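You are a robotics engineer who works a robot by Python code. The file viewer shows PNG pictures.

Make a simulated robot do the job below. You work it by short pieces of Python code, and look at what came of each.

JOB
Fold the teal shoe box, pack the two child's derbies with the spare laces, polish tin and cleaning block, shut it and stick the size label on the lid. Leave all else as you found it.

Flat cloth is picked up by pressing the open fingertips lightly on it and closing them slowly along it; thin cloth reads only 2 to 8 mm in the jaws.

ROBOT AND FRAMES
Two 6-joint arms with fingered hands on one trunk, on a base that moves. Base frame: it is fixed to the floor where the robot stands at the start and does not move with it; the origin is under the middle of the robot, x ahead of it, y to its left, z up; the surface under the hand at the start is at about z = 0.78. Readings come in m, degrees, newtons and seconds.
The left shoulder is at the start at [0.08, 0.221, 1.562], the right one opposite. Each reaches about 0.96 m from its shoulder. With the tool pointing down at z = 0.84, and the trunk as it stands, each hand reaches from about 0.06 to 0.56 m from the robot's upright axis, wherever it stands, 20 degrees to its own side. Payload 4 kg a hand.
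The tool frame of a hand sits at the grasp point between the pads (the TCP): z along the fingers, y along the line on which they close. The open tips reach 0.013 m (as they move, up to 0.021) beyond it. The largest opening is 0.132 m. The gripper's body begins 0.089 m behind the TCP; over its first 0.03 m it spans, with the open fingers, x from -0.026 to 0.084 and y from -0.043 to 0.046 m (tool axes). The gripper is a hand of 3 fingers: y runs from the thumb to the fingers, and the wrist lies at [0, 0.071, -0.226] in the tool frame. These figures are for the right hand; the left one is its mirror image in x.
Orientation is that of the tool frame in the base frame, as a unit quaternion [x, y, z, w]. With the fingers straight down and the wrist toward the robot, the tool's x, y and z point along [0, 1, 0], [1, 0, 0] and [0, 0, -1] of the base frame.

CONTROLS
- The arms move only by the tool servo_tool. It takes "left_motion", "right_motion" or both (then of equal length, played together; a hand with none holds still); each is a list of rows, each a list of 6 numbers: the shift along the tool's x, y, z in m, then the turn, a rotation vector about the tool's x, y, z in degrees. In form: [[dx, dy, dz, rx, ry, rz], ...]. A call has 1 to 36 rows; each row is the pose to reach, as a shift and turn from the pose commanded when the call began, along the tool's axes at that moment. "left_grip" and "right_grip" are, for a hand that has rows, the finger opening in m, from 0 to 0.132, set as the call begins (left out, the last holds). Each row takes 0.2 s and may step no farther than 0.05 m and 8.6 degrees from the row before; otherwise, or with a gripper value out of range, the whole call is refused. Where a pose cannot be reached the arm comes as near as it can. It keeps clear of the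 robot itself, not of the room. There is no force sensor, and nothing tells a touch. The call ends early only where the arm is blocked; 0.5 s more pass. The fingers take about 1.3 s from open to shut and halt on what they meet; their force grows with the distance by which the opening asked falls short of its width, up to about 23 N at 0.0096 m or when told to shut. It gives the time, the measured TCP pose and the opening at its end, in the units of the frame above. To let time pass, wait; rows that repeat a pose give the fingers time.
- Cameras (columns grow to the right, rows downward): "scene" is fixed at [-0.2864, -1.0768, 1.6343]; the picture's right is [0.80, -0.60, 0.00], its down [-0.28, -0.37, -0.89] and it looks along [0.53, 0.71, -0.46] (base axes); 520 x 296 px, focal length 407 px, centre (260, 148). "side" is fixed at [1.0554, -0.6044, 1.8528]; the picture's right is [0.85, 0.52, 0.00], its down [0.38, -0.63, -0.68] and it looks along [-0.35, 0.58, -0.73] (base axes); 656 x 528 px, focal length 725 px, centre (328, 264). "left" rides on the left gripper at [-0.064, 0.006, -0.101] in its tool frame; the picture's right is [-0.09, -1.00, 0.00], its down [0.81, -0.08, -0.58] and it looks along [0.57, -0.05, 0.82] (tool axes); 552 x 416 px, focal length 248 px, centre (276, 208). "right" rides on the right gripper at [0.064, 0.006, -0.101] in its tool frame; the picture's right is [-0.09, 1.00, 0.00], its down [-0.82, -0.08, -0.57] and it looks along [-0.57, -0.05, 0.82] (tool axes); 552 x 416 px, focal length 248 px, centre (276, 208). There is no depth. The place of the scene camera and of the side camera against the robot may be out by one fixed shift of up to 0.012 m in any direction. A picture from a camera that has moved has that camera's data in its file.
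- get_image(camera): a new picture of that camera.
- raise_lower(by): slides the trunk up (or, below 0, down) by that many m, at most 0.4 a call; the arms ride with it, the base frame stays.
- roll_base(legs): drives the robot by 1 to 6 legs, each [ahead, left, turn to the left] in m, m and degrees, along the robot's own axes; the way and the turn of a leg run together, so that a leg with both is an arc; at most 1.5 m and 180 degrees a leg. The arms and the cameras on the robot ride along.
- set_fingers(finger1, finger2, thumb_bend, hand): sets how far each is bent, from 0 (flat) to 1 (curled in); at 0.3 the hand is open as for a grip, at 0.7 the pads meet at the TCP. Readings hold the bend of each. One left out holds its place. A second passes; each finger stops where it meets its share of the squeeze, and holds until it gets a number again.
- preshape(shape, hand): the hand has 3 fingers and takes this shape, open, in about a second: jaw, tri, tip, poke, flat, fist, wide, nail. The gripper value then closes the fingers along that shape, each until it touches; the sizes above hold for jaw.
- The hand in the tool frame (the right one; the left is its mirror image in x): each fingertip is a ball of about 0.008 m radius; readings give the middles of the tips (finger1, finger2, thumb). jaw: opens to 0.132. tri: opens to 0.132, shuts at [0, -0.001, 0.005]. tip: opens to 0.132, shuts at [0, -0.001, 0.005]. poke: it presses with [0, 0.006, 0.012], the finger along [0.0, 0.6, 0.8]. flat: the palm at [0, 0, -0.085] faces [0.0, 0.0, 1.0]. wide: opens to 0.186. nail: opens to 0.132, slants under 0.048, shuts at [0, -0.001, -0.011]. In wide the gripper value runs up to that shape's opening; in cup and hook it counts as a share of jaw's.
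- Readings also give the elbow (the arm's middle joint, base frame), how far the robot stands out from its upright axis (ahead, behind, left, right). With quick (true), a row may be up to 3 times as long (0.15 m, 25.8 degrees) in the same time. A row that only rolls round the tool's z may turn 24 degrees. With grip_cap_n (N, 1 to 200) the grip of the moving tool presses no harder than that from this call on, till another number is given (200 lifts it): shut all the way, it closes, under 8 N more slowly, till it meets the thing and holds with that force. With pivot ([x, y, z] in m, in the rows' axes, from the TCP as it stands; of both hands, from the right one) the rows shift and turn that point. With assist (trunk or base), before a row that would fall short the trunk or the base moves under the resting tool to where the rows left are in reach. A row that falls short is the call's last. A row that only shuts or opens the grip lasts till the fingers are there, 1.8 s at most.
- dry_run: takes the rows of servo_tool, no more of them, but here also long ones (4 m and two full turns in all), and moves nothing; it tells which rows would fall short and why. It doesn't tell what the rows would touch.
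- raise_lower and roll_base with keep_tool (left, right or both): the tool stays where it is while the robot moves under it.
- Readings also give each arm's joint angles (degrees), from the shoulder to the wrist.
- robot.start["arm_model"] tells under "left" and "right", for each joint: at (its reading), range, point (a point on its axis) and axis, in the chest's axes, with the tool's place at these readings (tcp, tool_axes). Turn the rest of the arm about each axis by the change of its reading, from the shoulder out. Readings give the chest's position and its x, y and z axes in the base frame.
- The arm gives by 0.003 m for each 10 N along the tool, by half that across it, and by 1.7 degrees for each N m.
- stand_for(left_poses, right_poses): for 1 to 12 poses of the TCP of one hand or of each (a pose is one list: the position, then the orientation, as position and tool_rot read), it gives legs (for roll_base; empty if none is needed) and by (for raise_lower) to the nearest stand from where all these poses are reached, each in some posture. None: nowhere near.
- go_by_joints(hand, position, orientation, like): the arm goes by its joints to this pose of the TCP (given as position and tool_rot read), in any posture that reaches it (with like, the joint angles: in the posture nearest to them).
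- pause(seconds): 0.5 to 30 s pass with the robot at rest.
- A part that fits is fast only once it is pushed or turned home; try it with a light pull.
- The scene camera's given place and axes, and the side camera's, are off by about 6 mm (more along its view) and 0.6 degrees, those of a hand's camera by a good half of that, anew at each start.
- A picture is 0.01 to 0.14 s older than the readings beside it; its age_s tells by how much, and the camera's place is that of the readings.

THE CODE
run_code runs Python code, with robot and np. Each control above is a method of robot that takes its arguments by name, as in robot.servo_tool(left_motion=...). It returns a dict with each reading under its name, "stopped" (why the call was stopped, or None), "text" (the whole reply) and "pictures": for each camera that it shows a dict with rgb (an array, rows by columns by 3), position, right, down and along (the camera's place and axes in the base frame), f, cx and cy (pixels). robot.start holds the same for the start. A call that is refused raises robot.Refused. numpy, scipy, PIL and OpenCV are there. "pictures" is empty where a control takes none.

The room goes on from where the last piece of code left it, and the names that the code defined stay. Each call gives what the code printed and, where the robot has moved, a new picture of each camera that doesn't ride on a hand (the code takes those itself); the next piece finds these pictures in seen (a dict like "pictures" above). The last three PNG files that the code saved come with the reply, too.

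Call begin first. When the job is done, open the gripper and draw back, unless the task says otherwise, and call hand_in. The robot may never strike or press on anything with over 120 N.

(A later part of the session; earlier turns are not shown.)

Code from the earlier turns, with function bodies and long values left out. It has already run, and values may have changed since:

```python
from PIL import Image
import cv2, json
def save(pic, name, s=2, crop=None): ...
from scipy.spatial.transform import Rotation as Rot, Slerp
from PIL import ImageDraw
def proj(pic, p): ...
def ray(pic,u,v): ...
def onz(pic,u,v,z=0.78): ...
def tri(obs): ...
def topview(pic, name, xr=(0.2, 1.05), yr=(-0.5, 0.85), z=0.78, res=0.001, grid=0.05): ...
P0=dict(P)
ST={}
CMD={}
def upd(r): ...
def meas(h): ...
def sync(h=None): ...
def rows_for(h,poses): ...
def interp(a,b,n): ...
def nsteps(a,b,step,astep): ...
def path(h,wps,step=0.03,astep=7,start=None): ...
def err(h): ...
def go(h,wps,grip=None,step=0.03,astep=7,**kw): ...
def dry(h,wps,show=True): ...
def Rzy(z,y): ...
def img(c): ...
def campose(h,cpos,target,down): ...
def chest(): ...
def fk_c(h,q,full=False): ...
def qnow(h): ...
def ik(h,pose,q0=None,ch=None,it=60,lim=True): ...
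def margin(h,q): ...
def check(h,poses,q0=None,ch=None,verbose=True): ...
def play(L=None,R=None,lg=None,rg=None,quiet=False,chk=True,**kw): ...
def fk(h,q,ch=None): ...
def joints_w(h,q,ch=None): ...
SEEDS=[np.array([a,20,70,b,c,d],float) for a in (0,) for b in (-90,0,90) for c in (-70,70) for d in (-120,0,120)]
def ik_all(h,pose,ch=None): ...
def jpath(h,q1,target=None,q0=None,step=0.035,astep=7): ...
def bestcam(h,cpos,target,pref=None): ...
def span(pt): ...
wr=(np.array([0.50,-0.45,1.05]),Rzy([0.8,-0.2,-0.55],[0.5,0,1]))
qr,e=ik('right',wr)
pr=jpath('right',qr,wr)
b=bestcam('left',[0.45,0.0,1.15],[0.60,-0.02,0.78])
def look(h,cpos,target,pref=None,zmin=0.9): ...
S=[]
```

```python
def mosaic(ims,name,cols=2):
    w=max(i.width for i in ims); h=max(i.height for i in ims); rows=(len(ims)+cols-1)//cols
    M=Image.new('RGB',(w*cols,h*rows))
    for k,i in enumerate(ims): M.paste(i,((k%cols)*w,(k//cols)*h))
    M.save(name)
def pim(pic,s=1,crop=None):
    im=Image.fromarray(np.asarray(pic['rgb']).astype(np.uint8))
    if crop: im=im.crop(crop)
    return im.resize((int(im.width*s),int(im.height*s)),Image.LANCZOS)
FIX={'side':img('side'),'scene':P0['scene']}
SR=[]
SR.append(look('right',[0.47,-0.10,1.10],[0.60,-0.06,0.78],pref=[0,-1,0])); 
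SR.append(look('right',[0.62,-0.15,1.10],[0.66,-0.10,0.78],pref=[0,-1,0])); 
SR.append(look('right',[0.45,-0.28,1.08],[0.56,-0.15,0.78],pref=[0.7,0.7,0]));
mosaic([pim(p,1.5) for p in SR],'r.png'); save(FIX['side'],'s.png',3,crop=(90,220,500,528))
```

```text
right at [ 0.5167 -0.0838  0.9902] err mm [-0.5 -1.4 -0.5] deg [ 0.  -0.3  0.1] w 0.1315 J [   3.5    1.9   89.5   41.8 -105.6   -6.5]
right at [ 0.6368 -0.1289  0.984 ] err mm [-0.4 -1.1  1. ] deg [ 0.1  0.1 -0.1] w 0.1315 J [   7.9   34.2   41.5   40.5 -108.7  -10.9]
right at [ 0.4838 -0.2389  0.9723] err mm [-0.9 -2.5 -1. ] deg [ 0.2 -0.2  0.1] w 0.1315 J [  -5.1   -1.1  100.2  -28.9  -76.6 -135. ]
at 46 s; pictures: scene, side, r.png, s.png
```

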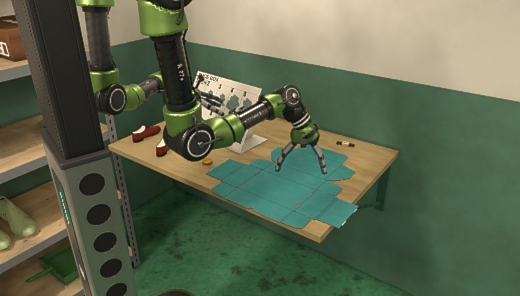

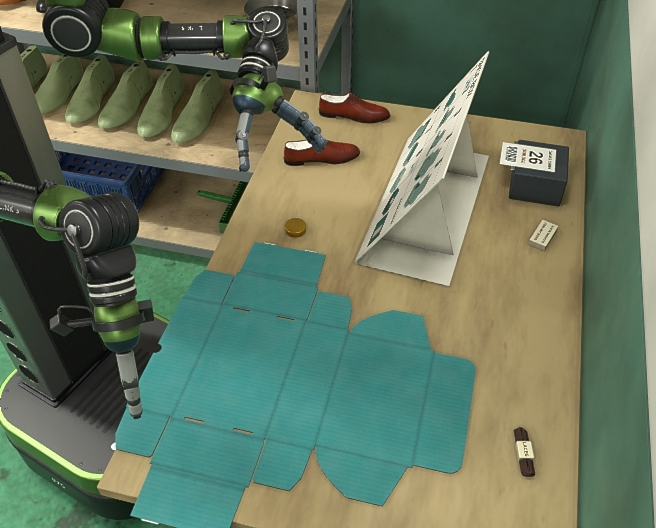

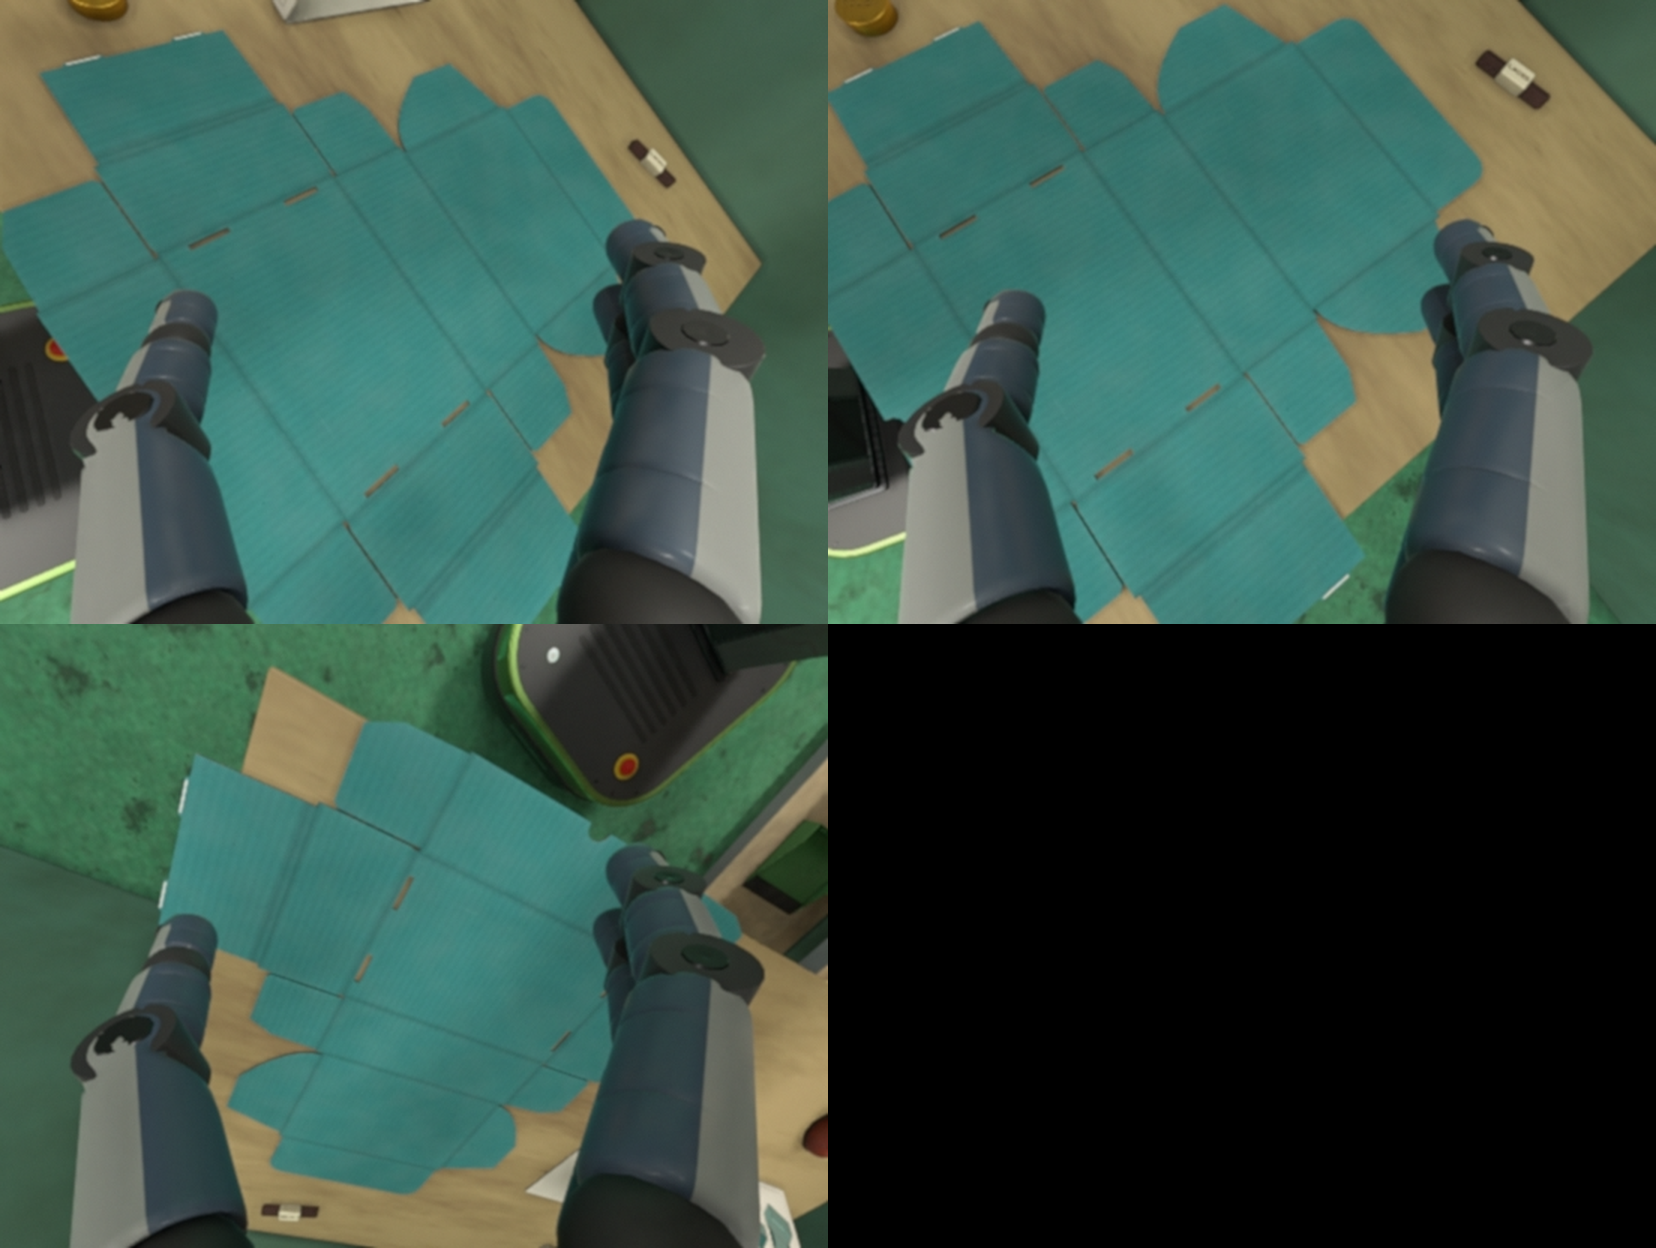

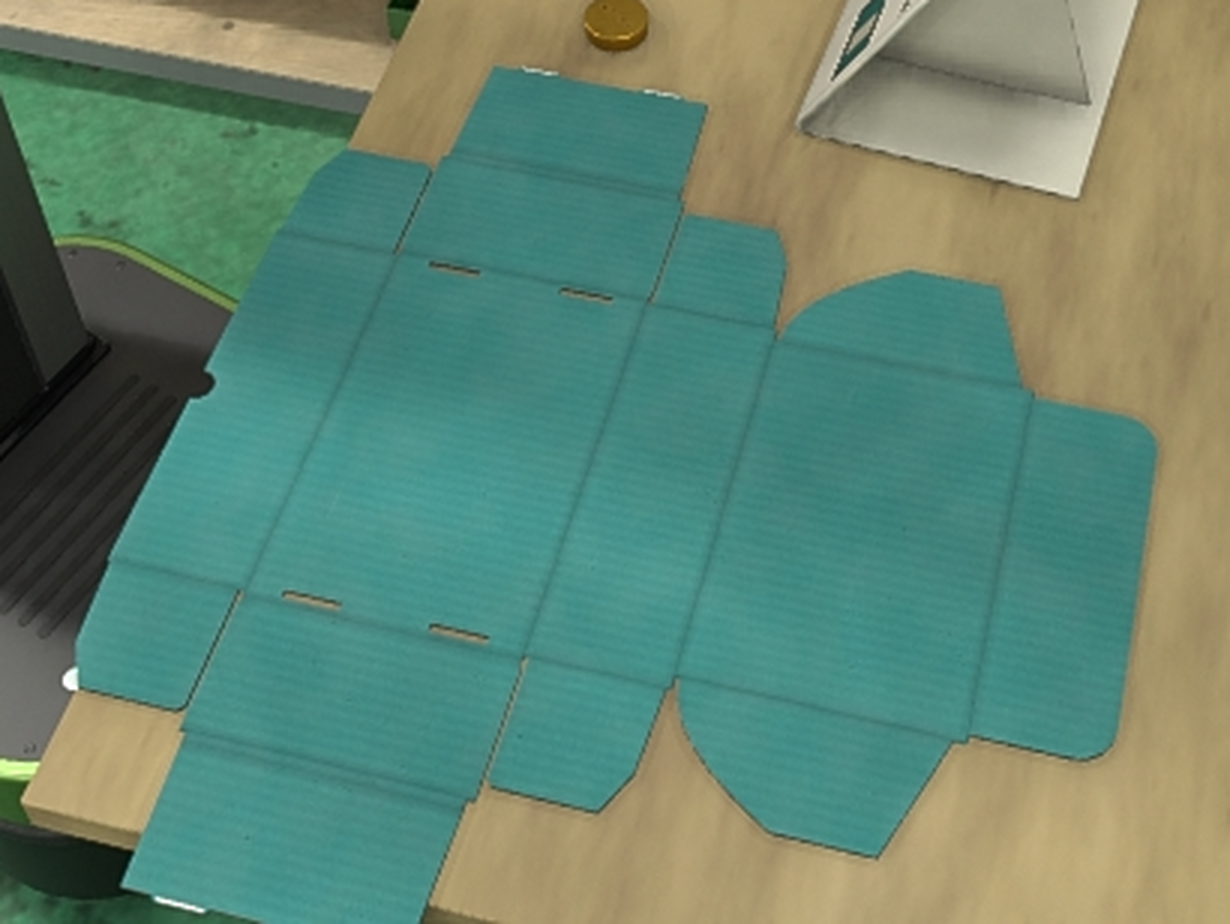

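```python
from scipy.optimize import least_squares
OBS=[]
def add(cam,pic,s,off,d):
    for k,(u,v) in d.items(): OBS.append((cam,pic,k,(u-off[0])/s+off[2],(v-off[1])/s+off[3]))
Z=(0,0,0,0)
add('left',S[0],2.5,Z,dict(sRB=(714,314),sRF=(846.5,278.5),sLB=(750.5,693.5),sLF=(902.5,687),iRB=(650,98),iRF=(864,12),tFR=(993,10),tBR=(198,314),iLB=(729,1017),wR=(420,311),wL=(430,806)))
add('left',S[1],2.5,Z,dict(sRB=(1105.5,396.5),sRF=(1299,449),sLB=(944,849),iRB=(1137,121),tBR=(457,61),wR=(732,200),wL=(467,744)))
add('left',S[2],2.5,Z,dict(sRB=(597,573),sRF=(770.5,592.5),iRB=(595,276),iRF=(855,291),tFR=(987,349)))
add('left',S[3],2,Z,dict(sLF=(477.5,344),sLB=(612,382),sRF=(405,606),sRB=(506.5,623),iLB=(814,80),wL=(995,388),iRF=(342,714)))
add('left',S[4],2,Z,dict(sLF=(680,483.5),sLB=(607,408.5),sRF=(830.5,335),sRB=(765.5,279.5),iLB=(411,514),iLF=(547,683),wL=(367,259),wR=(641,121),iRB=(827,197),iRF=(928,276),tFR=(970,336)))
add('right',SR[0],1.5,Z,dict(sLF=(209.5,238),sLB=(301,195.5),sRF=(382,481),sRB=(456,414),iLB=(224,31),iLF=(40,73),wL=(448,64),tBR=(761,263)))
add('right',SR[1],1.5,(828,0,0,0),dict(sLF=(958,226),sLB=(1046.5,175),sRF=(1113.5,464),sRB=(1203,397),iLB=(980,22),wL=(1224,5),iRB=(1364,553)))
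add('right',SR[2],1.5,(0,624,0,0),dict(sRF=(403,893),sRB=(364,968),sLB=(561,1041),iRF=(195,754),tFR=(271,667),wR=(228,1105)))
add('side',FIX['side'],3,(0,0,90,220),dict(sLF=(455,268),sLB=(586,294.5),sRF=(312,600),sRB=(459,633),iLF=(494,67),iLB=(708,103),wL=(1001,287),wR=(878,857),iRF=(122,886),tFR=(21,798)))
add('scene',FIX['scene'],4,(0,0,100,50),dict(sLF=(577,535),sLB=(630,499),sRF=(793,620),sRB=(840,577),iLF=(426,494),iLB=(519,436),wR=(1021,489),iRF=(956,712),iRB=(1033,624),tFR=(884,749),tBR=(1196,404)))
names=sorted({o[2] for o in OBS}); cams=['left','right','side','scene']
def corr(pic,c):
    M=np.array([pic['right'],pic['down'],pic['along']]).T
    M2=M@Rot.from_rotvec(c[3:]).as_matrix()
    return dict(pic,position=pic['position']+M@c[:3],right=M2[:,0],down=M2[:,1],along=M2[:,2])
def unpack(x):
    C={c:x[6*i:6*i+6] for i,c in enumerate(cams)}; z=x[24]
    Pn={n:np.r_[x[25+2*i:27+2*i], z-(0.002 if n[0]=='t' else 0.001 if n[0]=='s' else 0)] for i,n in enumerate(names)}
    return C,Pn
def res(x):
    C,Pn=unpack(x); r=[]
    for cam,pic,k,u,v in OBS: r+=list((proj(corr(pic,C[cam]),Pn[k])-[u,v])/0.5)
    for c in cams:
        s=(0.003,0.006) if c in('left','right') else (0.012,0.012)
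        r+=list(C[c][:3]/s[0])+list(C[c][3:]/s[1])
    return np.array(r)
x0=np.r_[np.zeros(24),0.782,np.concatenate([[onz(o[1],o[3],o[4])[:2] for o in OBS if o[2]==n][0] for n in names])]
sol=least_squares(res,x0,loss='soft_l1'); CC,Pn=unpack(sol.x)
print('rms px',np.sqrt(np.mean(res(sol.x)[:-24]**2))*0.5,'z',sol.x[24])
for c in cams: print(c,CC[c][:3]*1000,np.degrees(CC[c][3:]))
for n in names: print(n,Pn[n])
ctr=np.mean([Pn[k] for k in('sLF','sLB','sRF','sRB')],0)
yv=Pn['sLF']+Pn['sLB']-Pn['sRF']-Pn['sRB']; th0=np.arctan2(-yv[0],yv[1]); print(ctr,np.degrees(th0))
Rb=Rot.from_euler('z',th0)
for n in names: print(n,Rb.inv().apply(Pn[n]-ctr))
```

```text
rms px 0.5158890723307792 z 0.783911244499086
left [-0.5753  0.2193 -1.2894] [ 0.1694 -0.2975 -0.2986]
right [ 2.4892 -0.0314 -3.3406] [0.3789 0.4265 0.2271]
side [-1.6854  4.3401 12.9458] [ 0.0503 -0.3038  0.1515]
scene [-8.4344 -1.401   6.0469] [ 0.1966 -0.2324  0.2389]
iLB [0.5185 0.2505 0.7839]
iLF [0.3748 0.206  0.7839]
iRB [ 0.6936 -0.318   0.7839]
iRF [ 0.5505 -0.3628  0.7839]
sLB [0.5402 0.073  0.7829]
sLF [0.4575 0.0475 0.7829]
sRB [ 0.6114 -0.1598  0.7829]
sRF [ 0.5289 -0.1851  0.7829]
tBR [ 1.1646 -0.1412  0.7819]
tFR [ 0.4726 -0.3542  0.7819]
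wL [0.7555 0.2106 0.7839]
wR [ 0.8672 -0.1526  0.7839]
[ 0.5345 -0.0561  0.7829] 17.040871870541274
iLB [0.0745 0.2978 0.001 ]
iLF [-0.0759  0.2974  0.001 ]
iRB [ 0.0754 -0.297   0.001 ]
iRF [-0.0746 -0.298   0.001 ]
sLB [0.0432 0.1218 0.    ]
sLF [-0.0432  0.1216  0.    ]
sRB [ 0.0432 -0.1217  0.    ]
sRF [-0.0432 -0.1217  0.    ]
tBR [ 0.5774 -0.266  -0.001 ]
tFR [-0.1466 -0.2669 -0.001 ]
wL [0.2895 0.1902 0.001 ]
wR [ 0.2898 -0.1897  0.001 ]
at 46 s; pictures: none, as the robot has not moved
```

```python
def img(c):
    r=robot.get_image(camera=c); upd(r); return corr(r['pictures'][c],CC[c])
def sn(c): return corr(seen[c],CC[c])
ZT=0.782
TF=dict(o=np.array([ctr[0],ctr[1],ZT]),R=Rb)   # table frame: origin at first place of the base panel
def W(p,F=None): F=F or TF; return F['o']+F['R'].apply(np.asarray(p,float))
def Lc(p,F=None): F=F or TF; return F['R'].inv().apply(np.asarray(p,float)-F['o'])
def topF(pic,xr,yr,z=0.002,res=0.0005,grid=0.02,F=None):
    xs=np.arange(xr[1],xr[0],-res)-res/2; ys=np.arange(yr[1],yr[0],-res)-res/2
    X,Y=np.meshgrid(xs,ys,indexing='ij')
    pts=W(np.stack([X,Y,np.full_like(X,z)],-1).reshape(-1,3),F).reshape(X.shape+(3,))
    uv=proj(pic,pts).astype(np.float32); uv[(pts-pic['position'])@pic['along']<=0]=-10
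    im=Image.fromarray(cv2.remap(np.asarray(pic['rgb']).astype(np.uint8),uv[...,0]-0.5,uv[...,1]-0.5,cv2.INTER_CUBIC)); d=ImageDraw.Draw(im,'RGBA')
    if grid:
        for x in np.arange(np.ceil(xr[0]/grid)*grid,xr[1],grid):
            r=(xr[1]-x)/res; d.line([(0,r),(im.width,r)],fill=(255,255,255,45)); d.text((2,r),f'{x*1000:.0f}',fill=(255,255,0,255))
        for y in np.arange(np.ceil(yr[0]/grid)*grid,yr[1],grid):
            c=(yr[1]-y)/res; d.line([(c,0),(c,im.height)],fill=(255,255,255,45)); d.text((c+1,2),f'{y*1000:.0f}',fill=(255,255,0,255))
    return im
topF(corr(FIX['side'],CC['side']),(-0.2,0.42),(-0.32,0.32)).save('t1.png')
topF(corr(S[3],CC['left']),(-0.18,0.2),(0.0,0.32),res=0.0003).save('t2.png')
topF(corr(S[1],CC['left']),(0.05,0.42),(-0.22,0.22),res=0.0003).save('t3.png')
```

```text
at 46 s; pictures: t1.png, t2.png, t3.png
```

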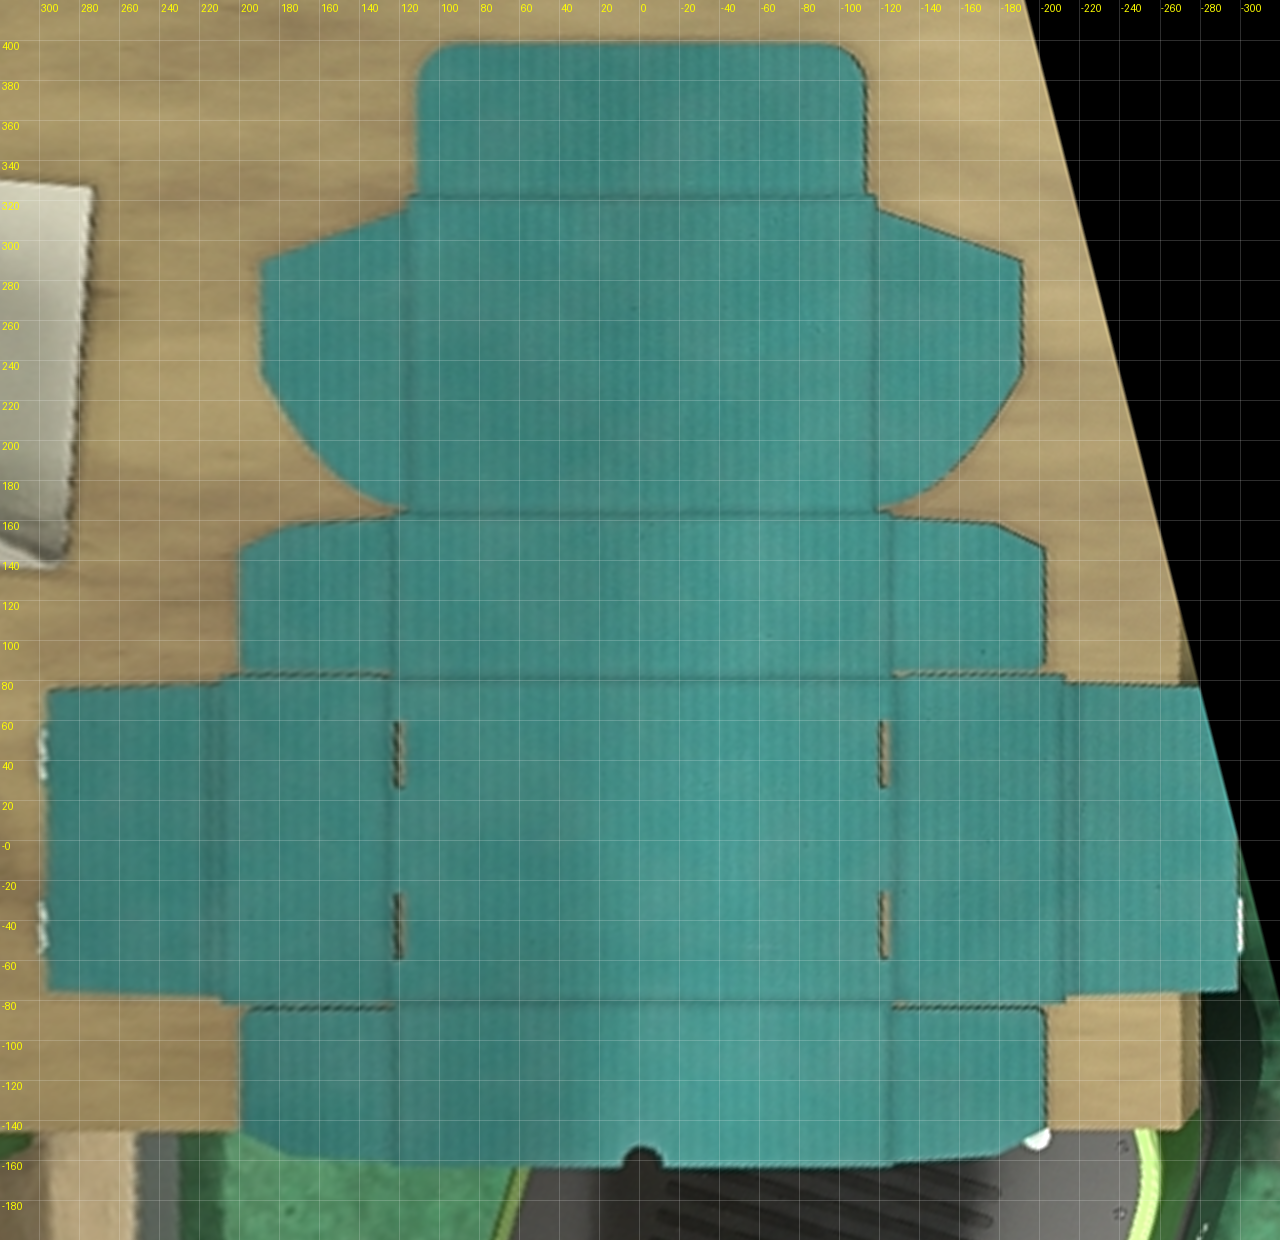

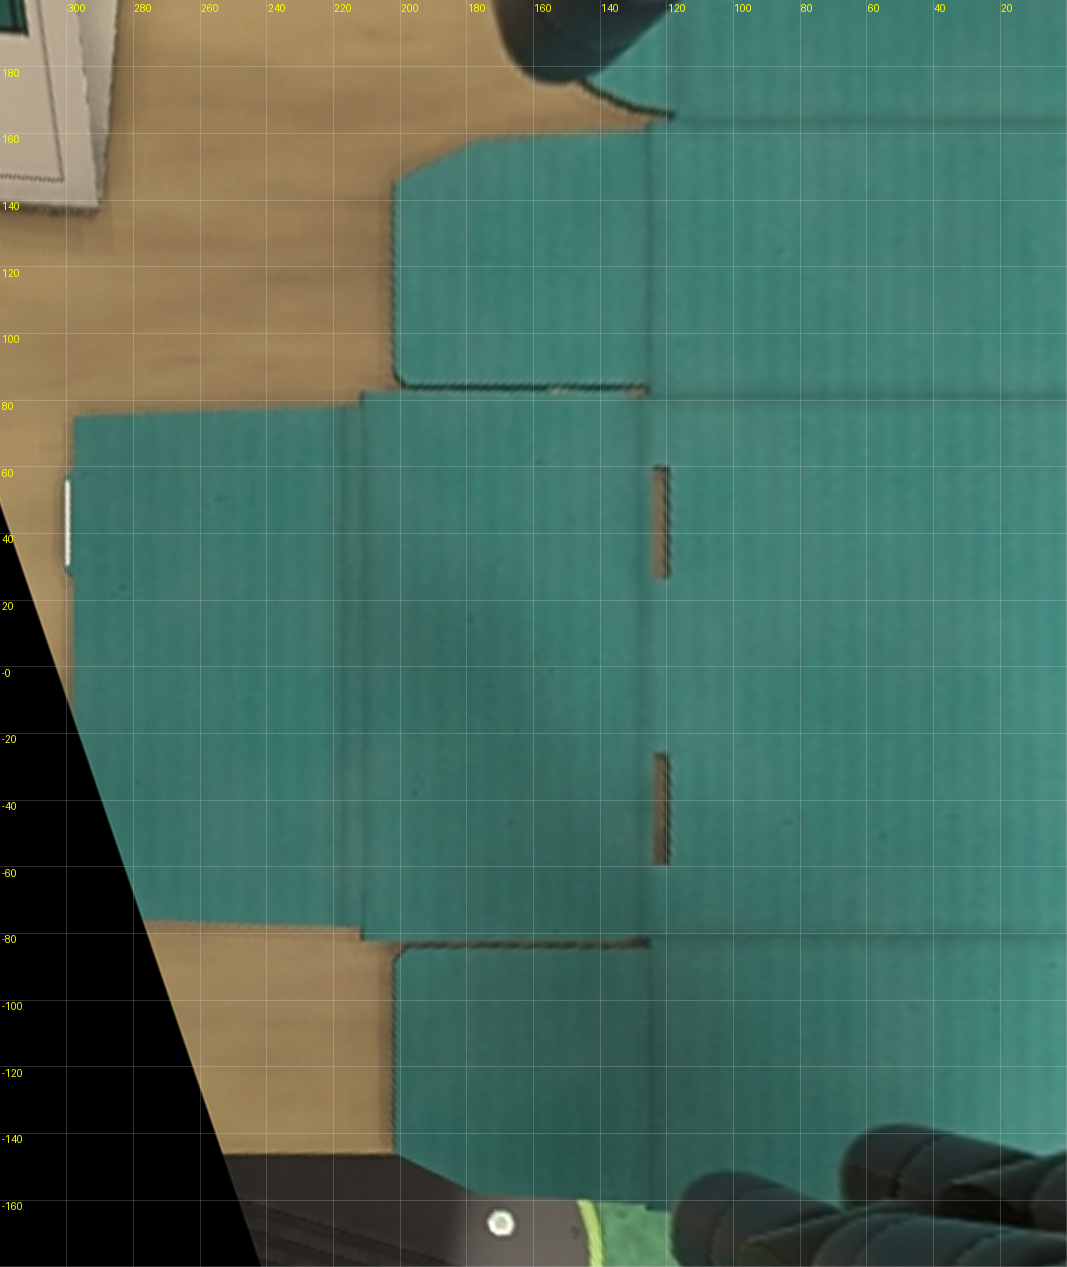

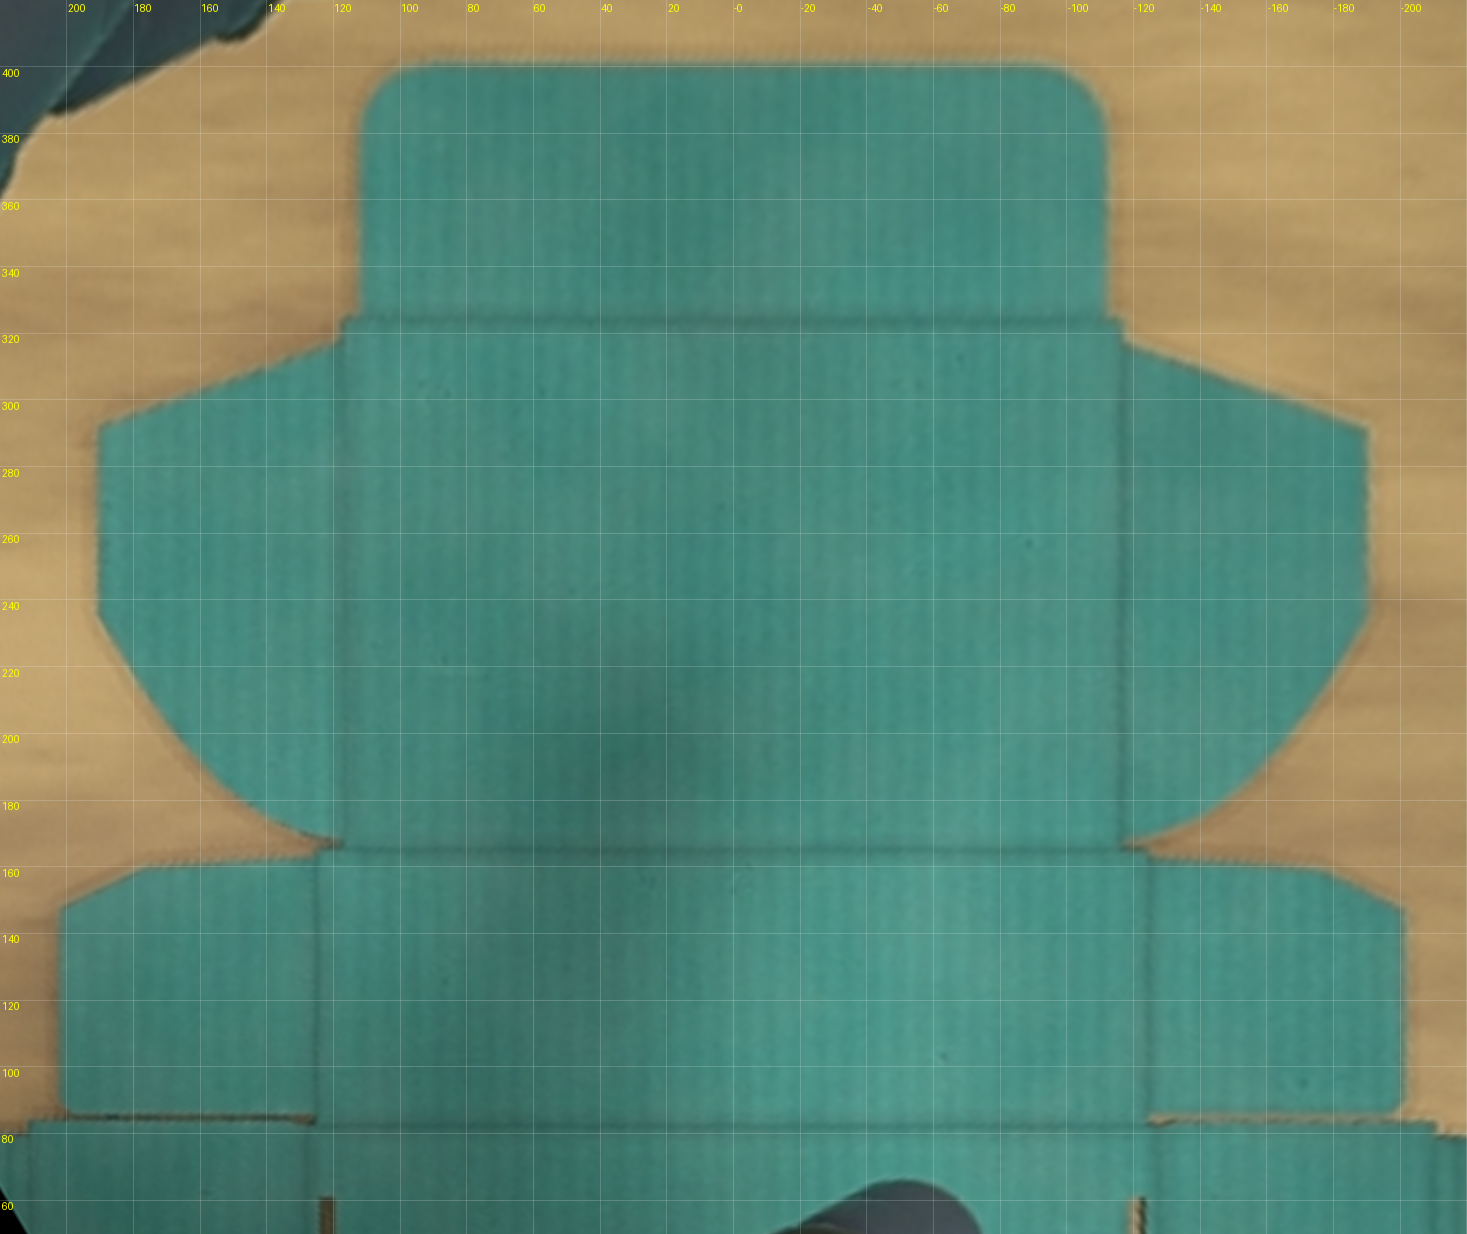

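```python
r=upd(robot.roll_base(legs=[[0.03,-0.21,0],[0,0,17]])); print(r['text']); sync()
pc=img('left'); pr_=img('right')
mosaic([topF(pc,(-0.2,0.42),(-0.32,0.32),res=0.0008,grid=0.04),topF(pr_,(-0.2,0.42),(-0.32,0.32),res=0.0008,grid=0.04)],'t1.png')
```

```text
t: 49.3
left_position: [0.4076, 0.126, 1.0471]
left_tool_rot: [0.063, 0.861, -0.084, 0.497]
left_width: 0.1318
left_shape: jaw
left_bend: [0.3, 0.3, 0.3]
left_fingertips: [[-0.0116, 0.0743, 0.005], [0.0118, 0.074, 0.0051], [-0.0002, -0.0754, 0.0041]]
left_joint angles: [31.8, -14.1, 0.0, 104.4, -109.4, 104.8, -161.2]
left_elbow: [0.0031, -0.021, 1.1874]
right_position: [0.564, -0.2938, 0.973]
right_tool_rot: [-0.552, 0.832, 0.004, -0.055]
right_width: 0.1315
right_shape: jaw
right_bend: [0.3, 0.3, 0.3]
right_fingertips: [[0.0114, 0.0743, 0.0045], [-0.012, 0.0738, 0.0051], [-0.0003, -0.0746, 0.0043]]
right_joint angles: [-5.1, -1.1, 0.0, 100.3, -28.9, -76.6, -135.1]
right_elbow: [0.1999, -0.3863, 1.1851]
trunk travel left (down, up): [-0.814, 0.026]
robot x, y, heading: [0.0312, -0.2103, 17.5]
stands out: [0.554, 0.29, 0.43, 0.307]
chest position: [0.0322, -0.2127, 1.5609]
chest axes: [[0.9534, 0.3018, -0.0014], [-0.3018, 0.9534, 0.0008], [0.0015, -0.0004, 1.0]]
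at 49 s; pictures: scene, side, t1.png
```

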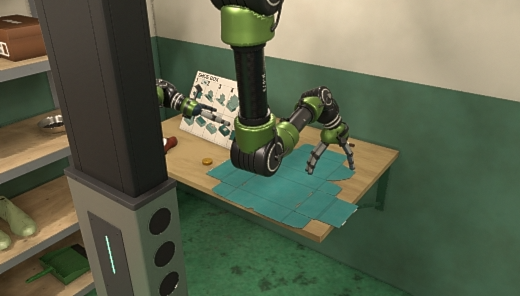

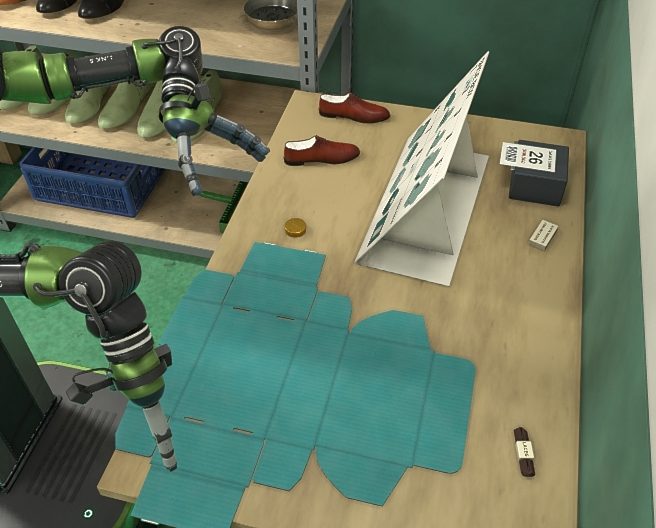

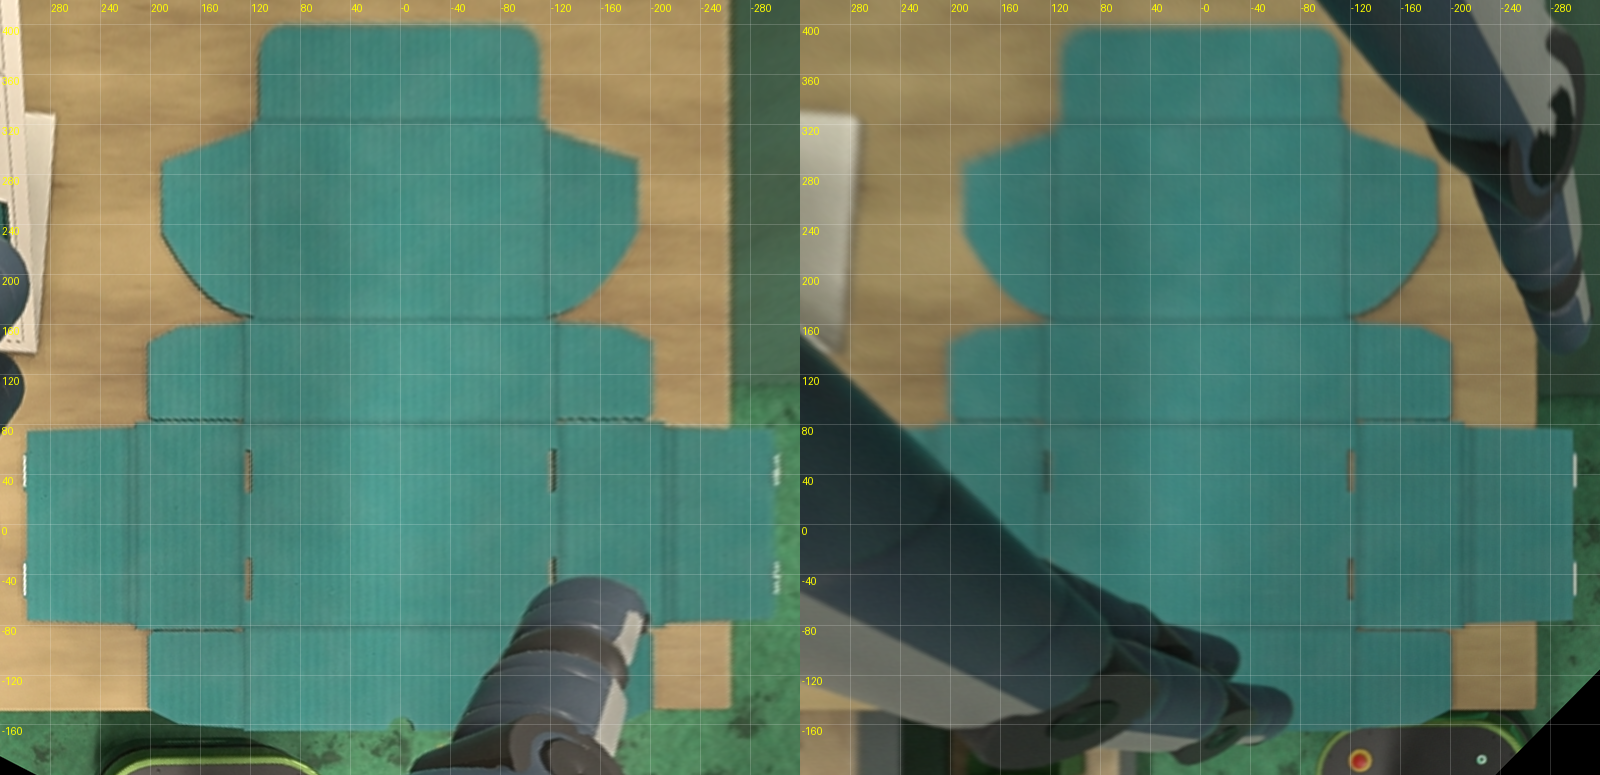

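```python
pR,RR=meas('right')
tgt=pR+RR.apply([0,0,-0.05]); cp=tgt+RR.apply([-0.26,0,0])
print(cp,tgt)
b=bestcam('left',cp,tgt)
for c,w,q,dn in b[:6]: print(c,w[0],q.round(),dn,span(jpath('left',q,w)))
```

```text
[ 0.6688 -0.0522  1.    ] [ 0.5688 -0.2911  1.0227]
at 49 s; pictures: none, as the robot has not moved
```

```python
def V(v): return TF['R'].apply(np.asarray(v,float))
def RT(z,y): return Rzy(V(z),V(y))
wr=(W([0.08,-0.16,0.22]),RT([0.85,0,-0.5],[0.5,0,0.85]))
qs=ik_all('right',wr); print([q.round() for q in qs])
tgt=wr[0]+wr[1].apply([0,0,-0.05])
for off in ([-0.05,0.26,0.05],[-0.1,0.25,0.05],[0,0.26,0.0]):
    b=bestcam('left',tgt+V(off),tgt)
    for c,w,q,dn in b[:3]: print(off,c,Lc(w[0]),q.round(),dn,span(jpath('left',q,w)))
```

```text
[array([ -9.,  -1.,  96.,  -4., -76.,  10.])]
[-0.05, 0.26, 0.05] 68.32914462277205 [ 0.015  -0.0157  0.2748] [ -10.    1.   62.  -41.   80. -161.] [-0.8803 -0.4192 -0.2221] (array([ 0.4294, -0.0667,  1.0535]), array([0.5535, 0.1026, 1.079 ]), 12)
[-0.05, 0.26, 0.05] 71.85629152989212 [ 0.0153 -0.0153  0.2733] [ -12.   -5.   73.  -38.   63. -150.] [-0.8801 -0.4736  0.0332] (array([ 0.4316, -0.0663,  1.0553]), array([0.5536, 0.1045, 1.0902]), 13)
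[-0.05, 0.26, 0.05] 72.12135573364046 [ 0.0151 -0.0151  0.2717] [ -14.   -8.   83.  -37.   46. -138.] [-0.8199 -0.4958  0.2863] (array([ 0.4341, -0.0661,  1.0537]), array([0.5534, 0.1078, 1.098 ]), 15)
[-0.1, 0.25, 0.05] 115.45420731014285 [-0.0161 -0.018   0.2684] [ -26.  -15.  105.  -38.  -11. -108.] [-0.2946 -0.4395  0.8486] (array([ 0.4358, -0.078 ,  1.0504]), array([0.552 , 0.1203, 1.1262]), 21)
[0, 0.26, 0.0] 64.1023945341604 [ 0.0422 -0.0206  0.2423] [  -9.    1.   69.  -45.   51. -111.] [-0.786  -0.2409  0.5694] (array([ 0.4304, -0.0635,  1.0243]), array([0.581 , 0.1152, 1.0553]), 17)
[0, 0.26, 0.0] 71.46521109384736 [ 0.0428 -0.0206  0.2438] [  -9.    5.   58.  -38.   68. -129.] [-0.9001 -0.2759  0.3372] (array([ 0.4295, -0.0633,  1.0258]), array([0.5815, 0.1105, 1.0575]), 15)
[0, 0.26, 0.0] 73.16099025840408 [ 0.043  -0.0206  0.2454] [  -8.   13.   40.  -36.   87. -145.] [-0.9529 -0.2921  0.082 ] (array([ 0.4271, -0.0632,  1.0273]), array([0.5817, 0.1079, 1.0496]), 14)
at 49 s; pictures: none, as the robot has not moved
```

```python
def goq(h,w,q=None,zmin=0.86,**kw):
    if q is None:
        qs=ik_all(h,w); assert qs,'no ik'
        q=min(qs,key=lambda q:np.abs(q-qnow(h)).max())
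    pt=jpath(h,q,w); lo,hi,n=span(pt); assert lo[2]>zmin,(lo,hi)
    return play(**{'L' if h=='left' else 'R':pt},**kw)
goq('right',wr)
b=bestcam('left',tgt+V([-0.03,0.29,0.03]),tgt); goq('left',b[0][1],b[0][2])
def sideview(pic,h,x=0.0,yr=(-0.12,0.12),zr=(-0.2,0.04),res=0.0005):
    p,R=meas(h)
    ys=np.arange(yr[1],yr[0],-res); zs=np.arange(zr[0],zr[1],res)
    Y,Zz=np.meshgrid(ys,zs,indexing='ij')
    pts=(p+R.apply(np.stack([np.full_like(Y,x),Y,Zz],-1).reshape(-1,3))).reshape(Y.shape+(3,))
    uv=proj(pic,pts).astype(np.float32)
    im=Image.fromarray(cv2.remap(np.asarray(pic['rgb']).astype(np.uint8),uv[...,0]-0.5,uv[...,1]-0.5,cv2.INTER_CUBIC)); d=ImageDraw.Draw(im,'RGBA')
    for y in np.arange(yr[0],yr[1],0.02):
        r=(yr[1]-y)/res; d.line([(0,r),(im.width,r)],fill=(255,255,255,45)); d.text((2,r),f'{y*1000:.0f}',fill=(255,255,0,255))
    for z in np.arange(zr[0],zr[1],0.02):
        c=(z-zr[0])/res; d.line([(c,0),(c,im.height)],fill=(255,255,255,45)); d.text((c+1,2),f'{z*1000:.0f}',fill=(255,255,0,255))
    for t in ST[h+'_fingertips']:
        c=(t[2]-zr[0])/res; r=(yr[1]-t[1])/res; d.ellipse([c-2,r-2,c+2,r+2],fill=(255,0,0,255))
    return im
def grip(h,g,n=1,**kw):
    return play(**{'L' if h=='left' else 'R':[CMD[h]]*n,'lg' if h=='left' else 'rg':g},quiet=True,chk=False,**kw)
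ims=[]
for shape,g in [('jaw',None),('jaw',0.06),('jaw',0.0),('nail',0.046),('nail',0.02),('nail',0.0),('poke',None),('flat',None),('wide',None)]:
    if ST['right_shape']!=shape: upd(robot.preshape(shape=shape,hand='right'))
    if g is not None: grip('right',g)
    pc=img('left'); ims.append(sideview(pc,'right')); print(shape,g,ST['right_bend'],ST['right_fingertips'],ST['right_width'])
mosaic(ims,'h.png',3); save(pc,'l.png',2)
```

```text
right at [ 0.6574 -0.1857  1.0026] err mm [-0.5 -0.1  0.6] deg [ 0.1 -0.3 -0.1] w 0.1315 J [ -9.1  -1.8  96.8  -3.5 -75.4  10. ]
left at [ 0.5546 -0.0372  1.0426] err mm [-0.3  0.7 -0.1] deg [-0.  -0.1  0.3] w 0.1318 J [  -7.5   -6.8   81.4  -45.6   47.8 -119.1]
jaw None [0.3, 0.3, 0.3] [[0.0114, 0.0743, 0.0045], [-0.012, 0.0738, 0.0051], [-0.0003, -0.0746, 0.0043]] 0.1315
jaw 0.06 [0.52, 0.52, 0.52] [[0.0123, 0.0381, 0.0044], [-0.0128, 0.0371, 0.0052], [-0.0005, -0.0392, 0.0044]] 0.0597
jaw 0.0 [0.72, 0.72, 0.72] [[0.0119, 0.0034, 0.0035], [-0.0122, 0.0032, 0.0031], [0.0004, -0.0001, 0.0007]] 0.0
nail 0.046 [0.6, 0.6, 0.48] [[0.0126, 0.0308, -0.0102], [-0.012, 0.031, -0.0099], [-0.0002, -0.0319, -0.0118]] 0.045
nail 0.02 [0.7, 0.7, 0.49] [[0.0118, 0.0172, -0.011], [-0.0123, 0.017, -0.0114], [-0.0005, -0.0174, -0.0132]] 0.0199
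nail 0.0 [0.77, 0.77, 0.63] [[0.0122, 0.0026, -0.0128], [-0.0112, 0.0031, -0.0138], [-0.0004, -0.0006, -0.015]] 0.0001
poke None [0.75, 0.75, 0.72] [[0.0119, 0.0129, -0.0202], [-0.0121, 0.0133, -0.0201], [0.0003, 0.0258, -0.0125]] 0.0001
flat None [0.64, 0.64, 0.04] [[0.0121, 0.0102, 0.0143], [-0.0113, 0.0107, 0.0136], [0.001, 0.0191, 0.0031]] 0.126
wide None [0.09, 0.1, 0.2] [[0.0125, 0.0954, -0.0058], [-0.012, 0.0947, -0.0075], [-0.0002, -0.0965, -0.0088]] 0.1839
at 72 s; pictures: scene, side, h.png, l.png
```

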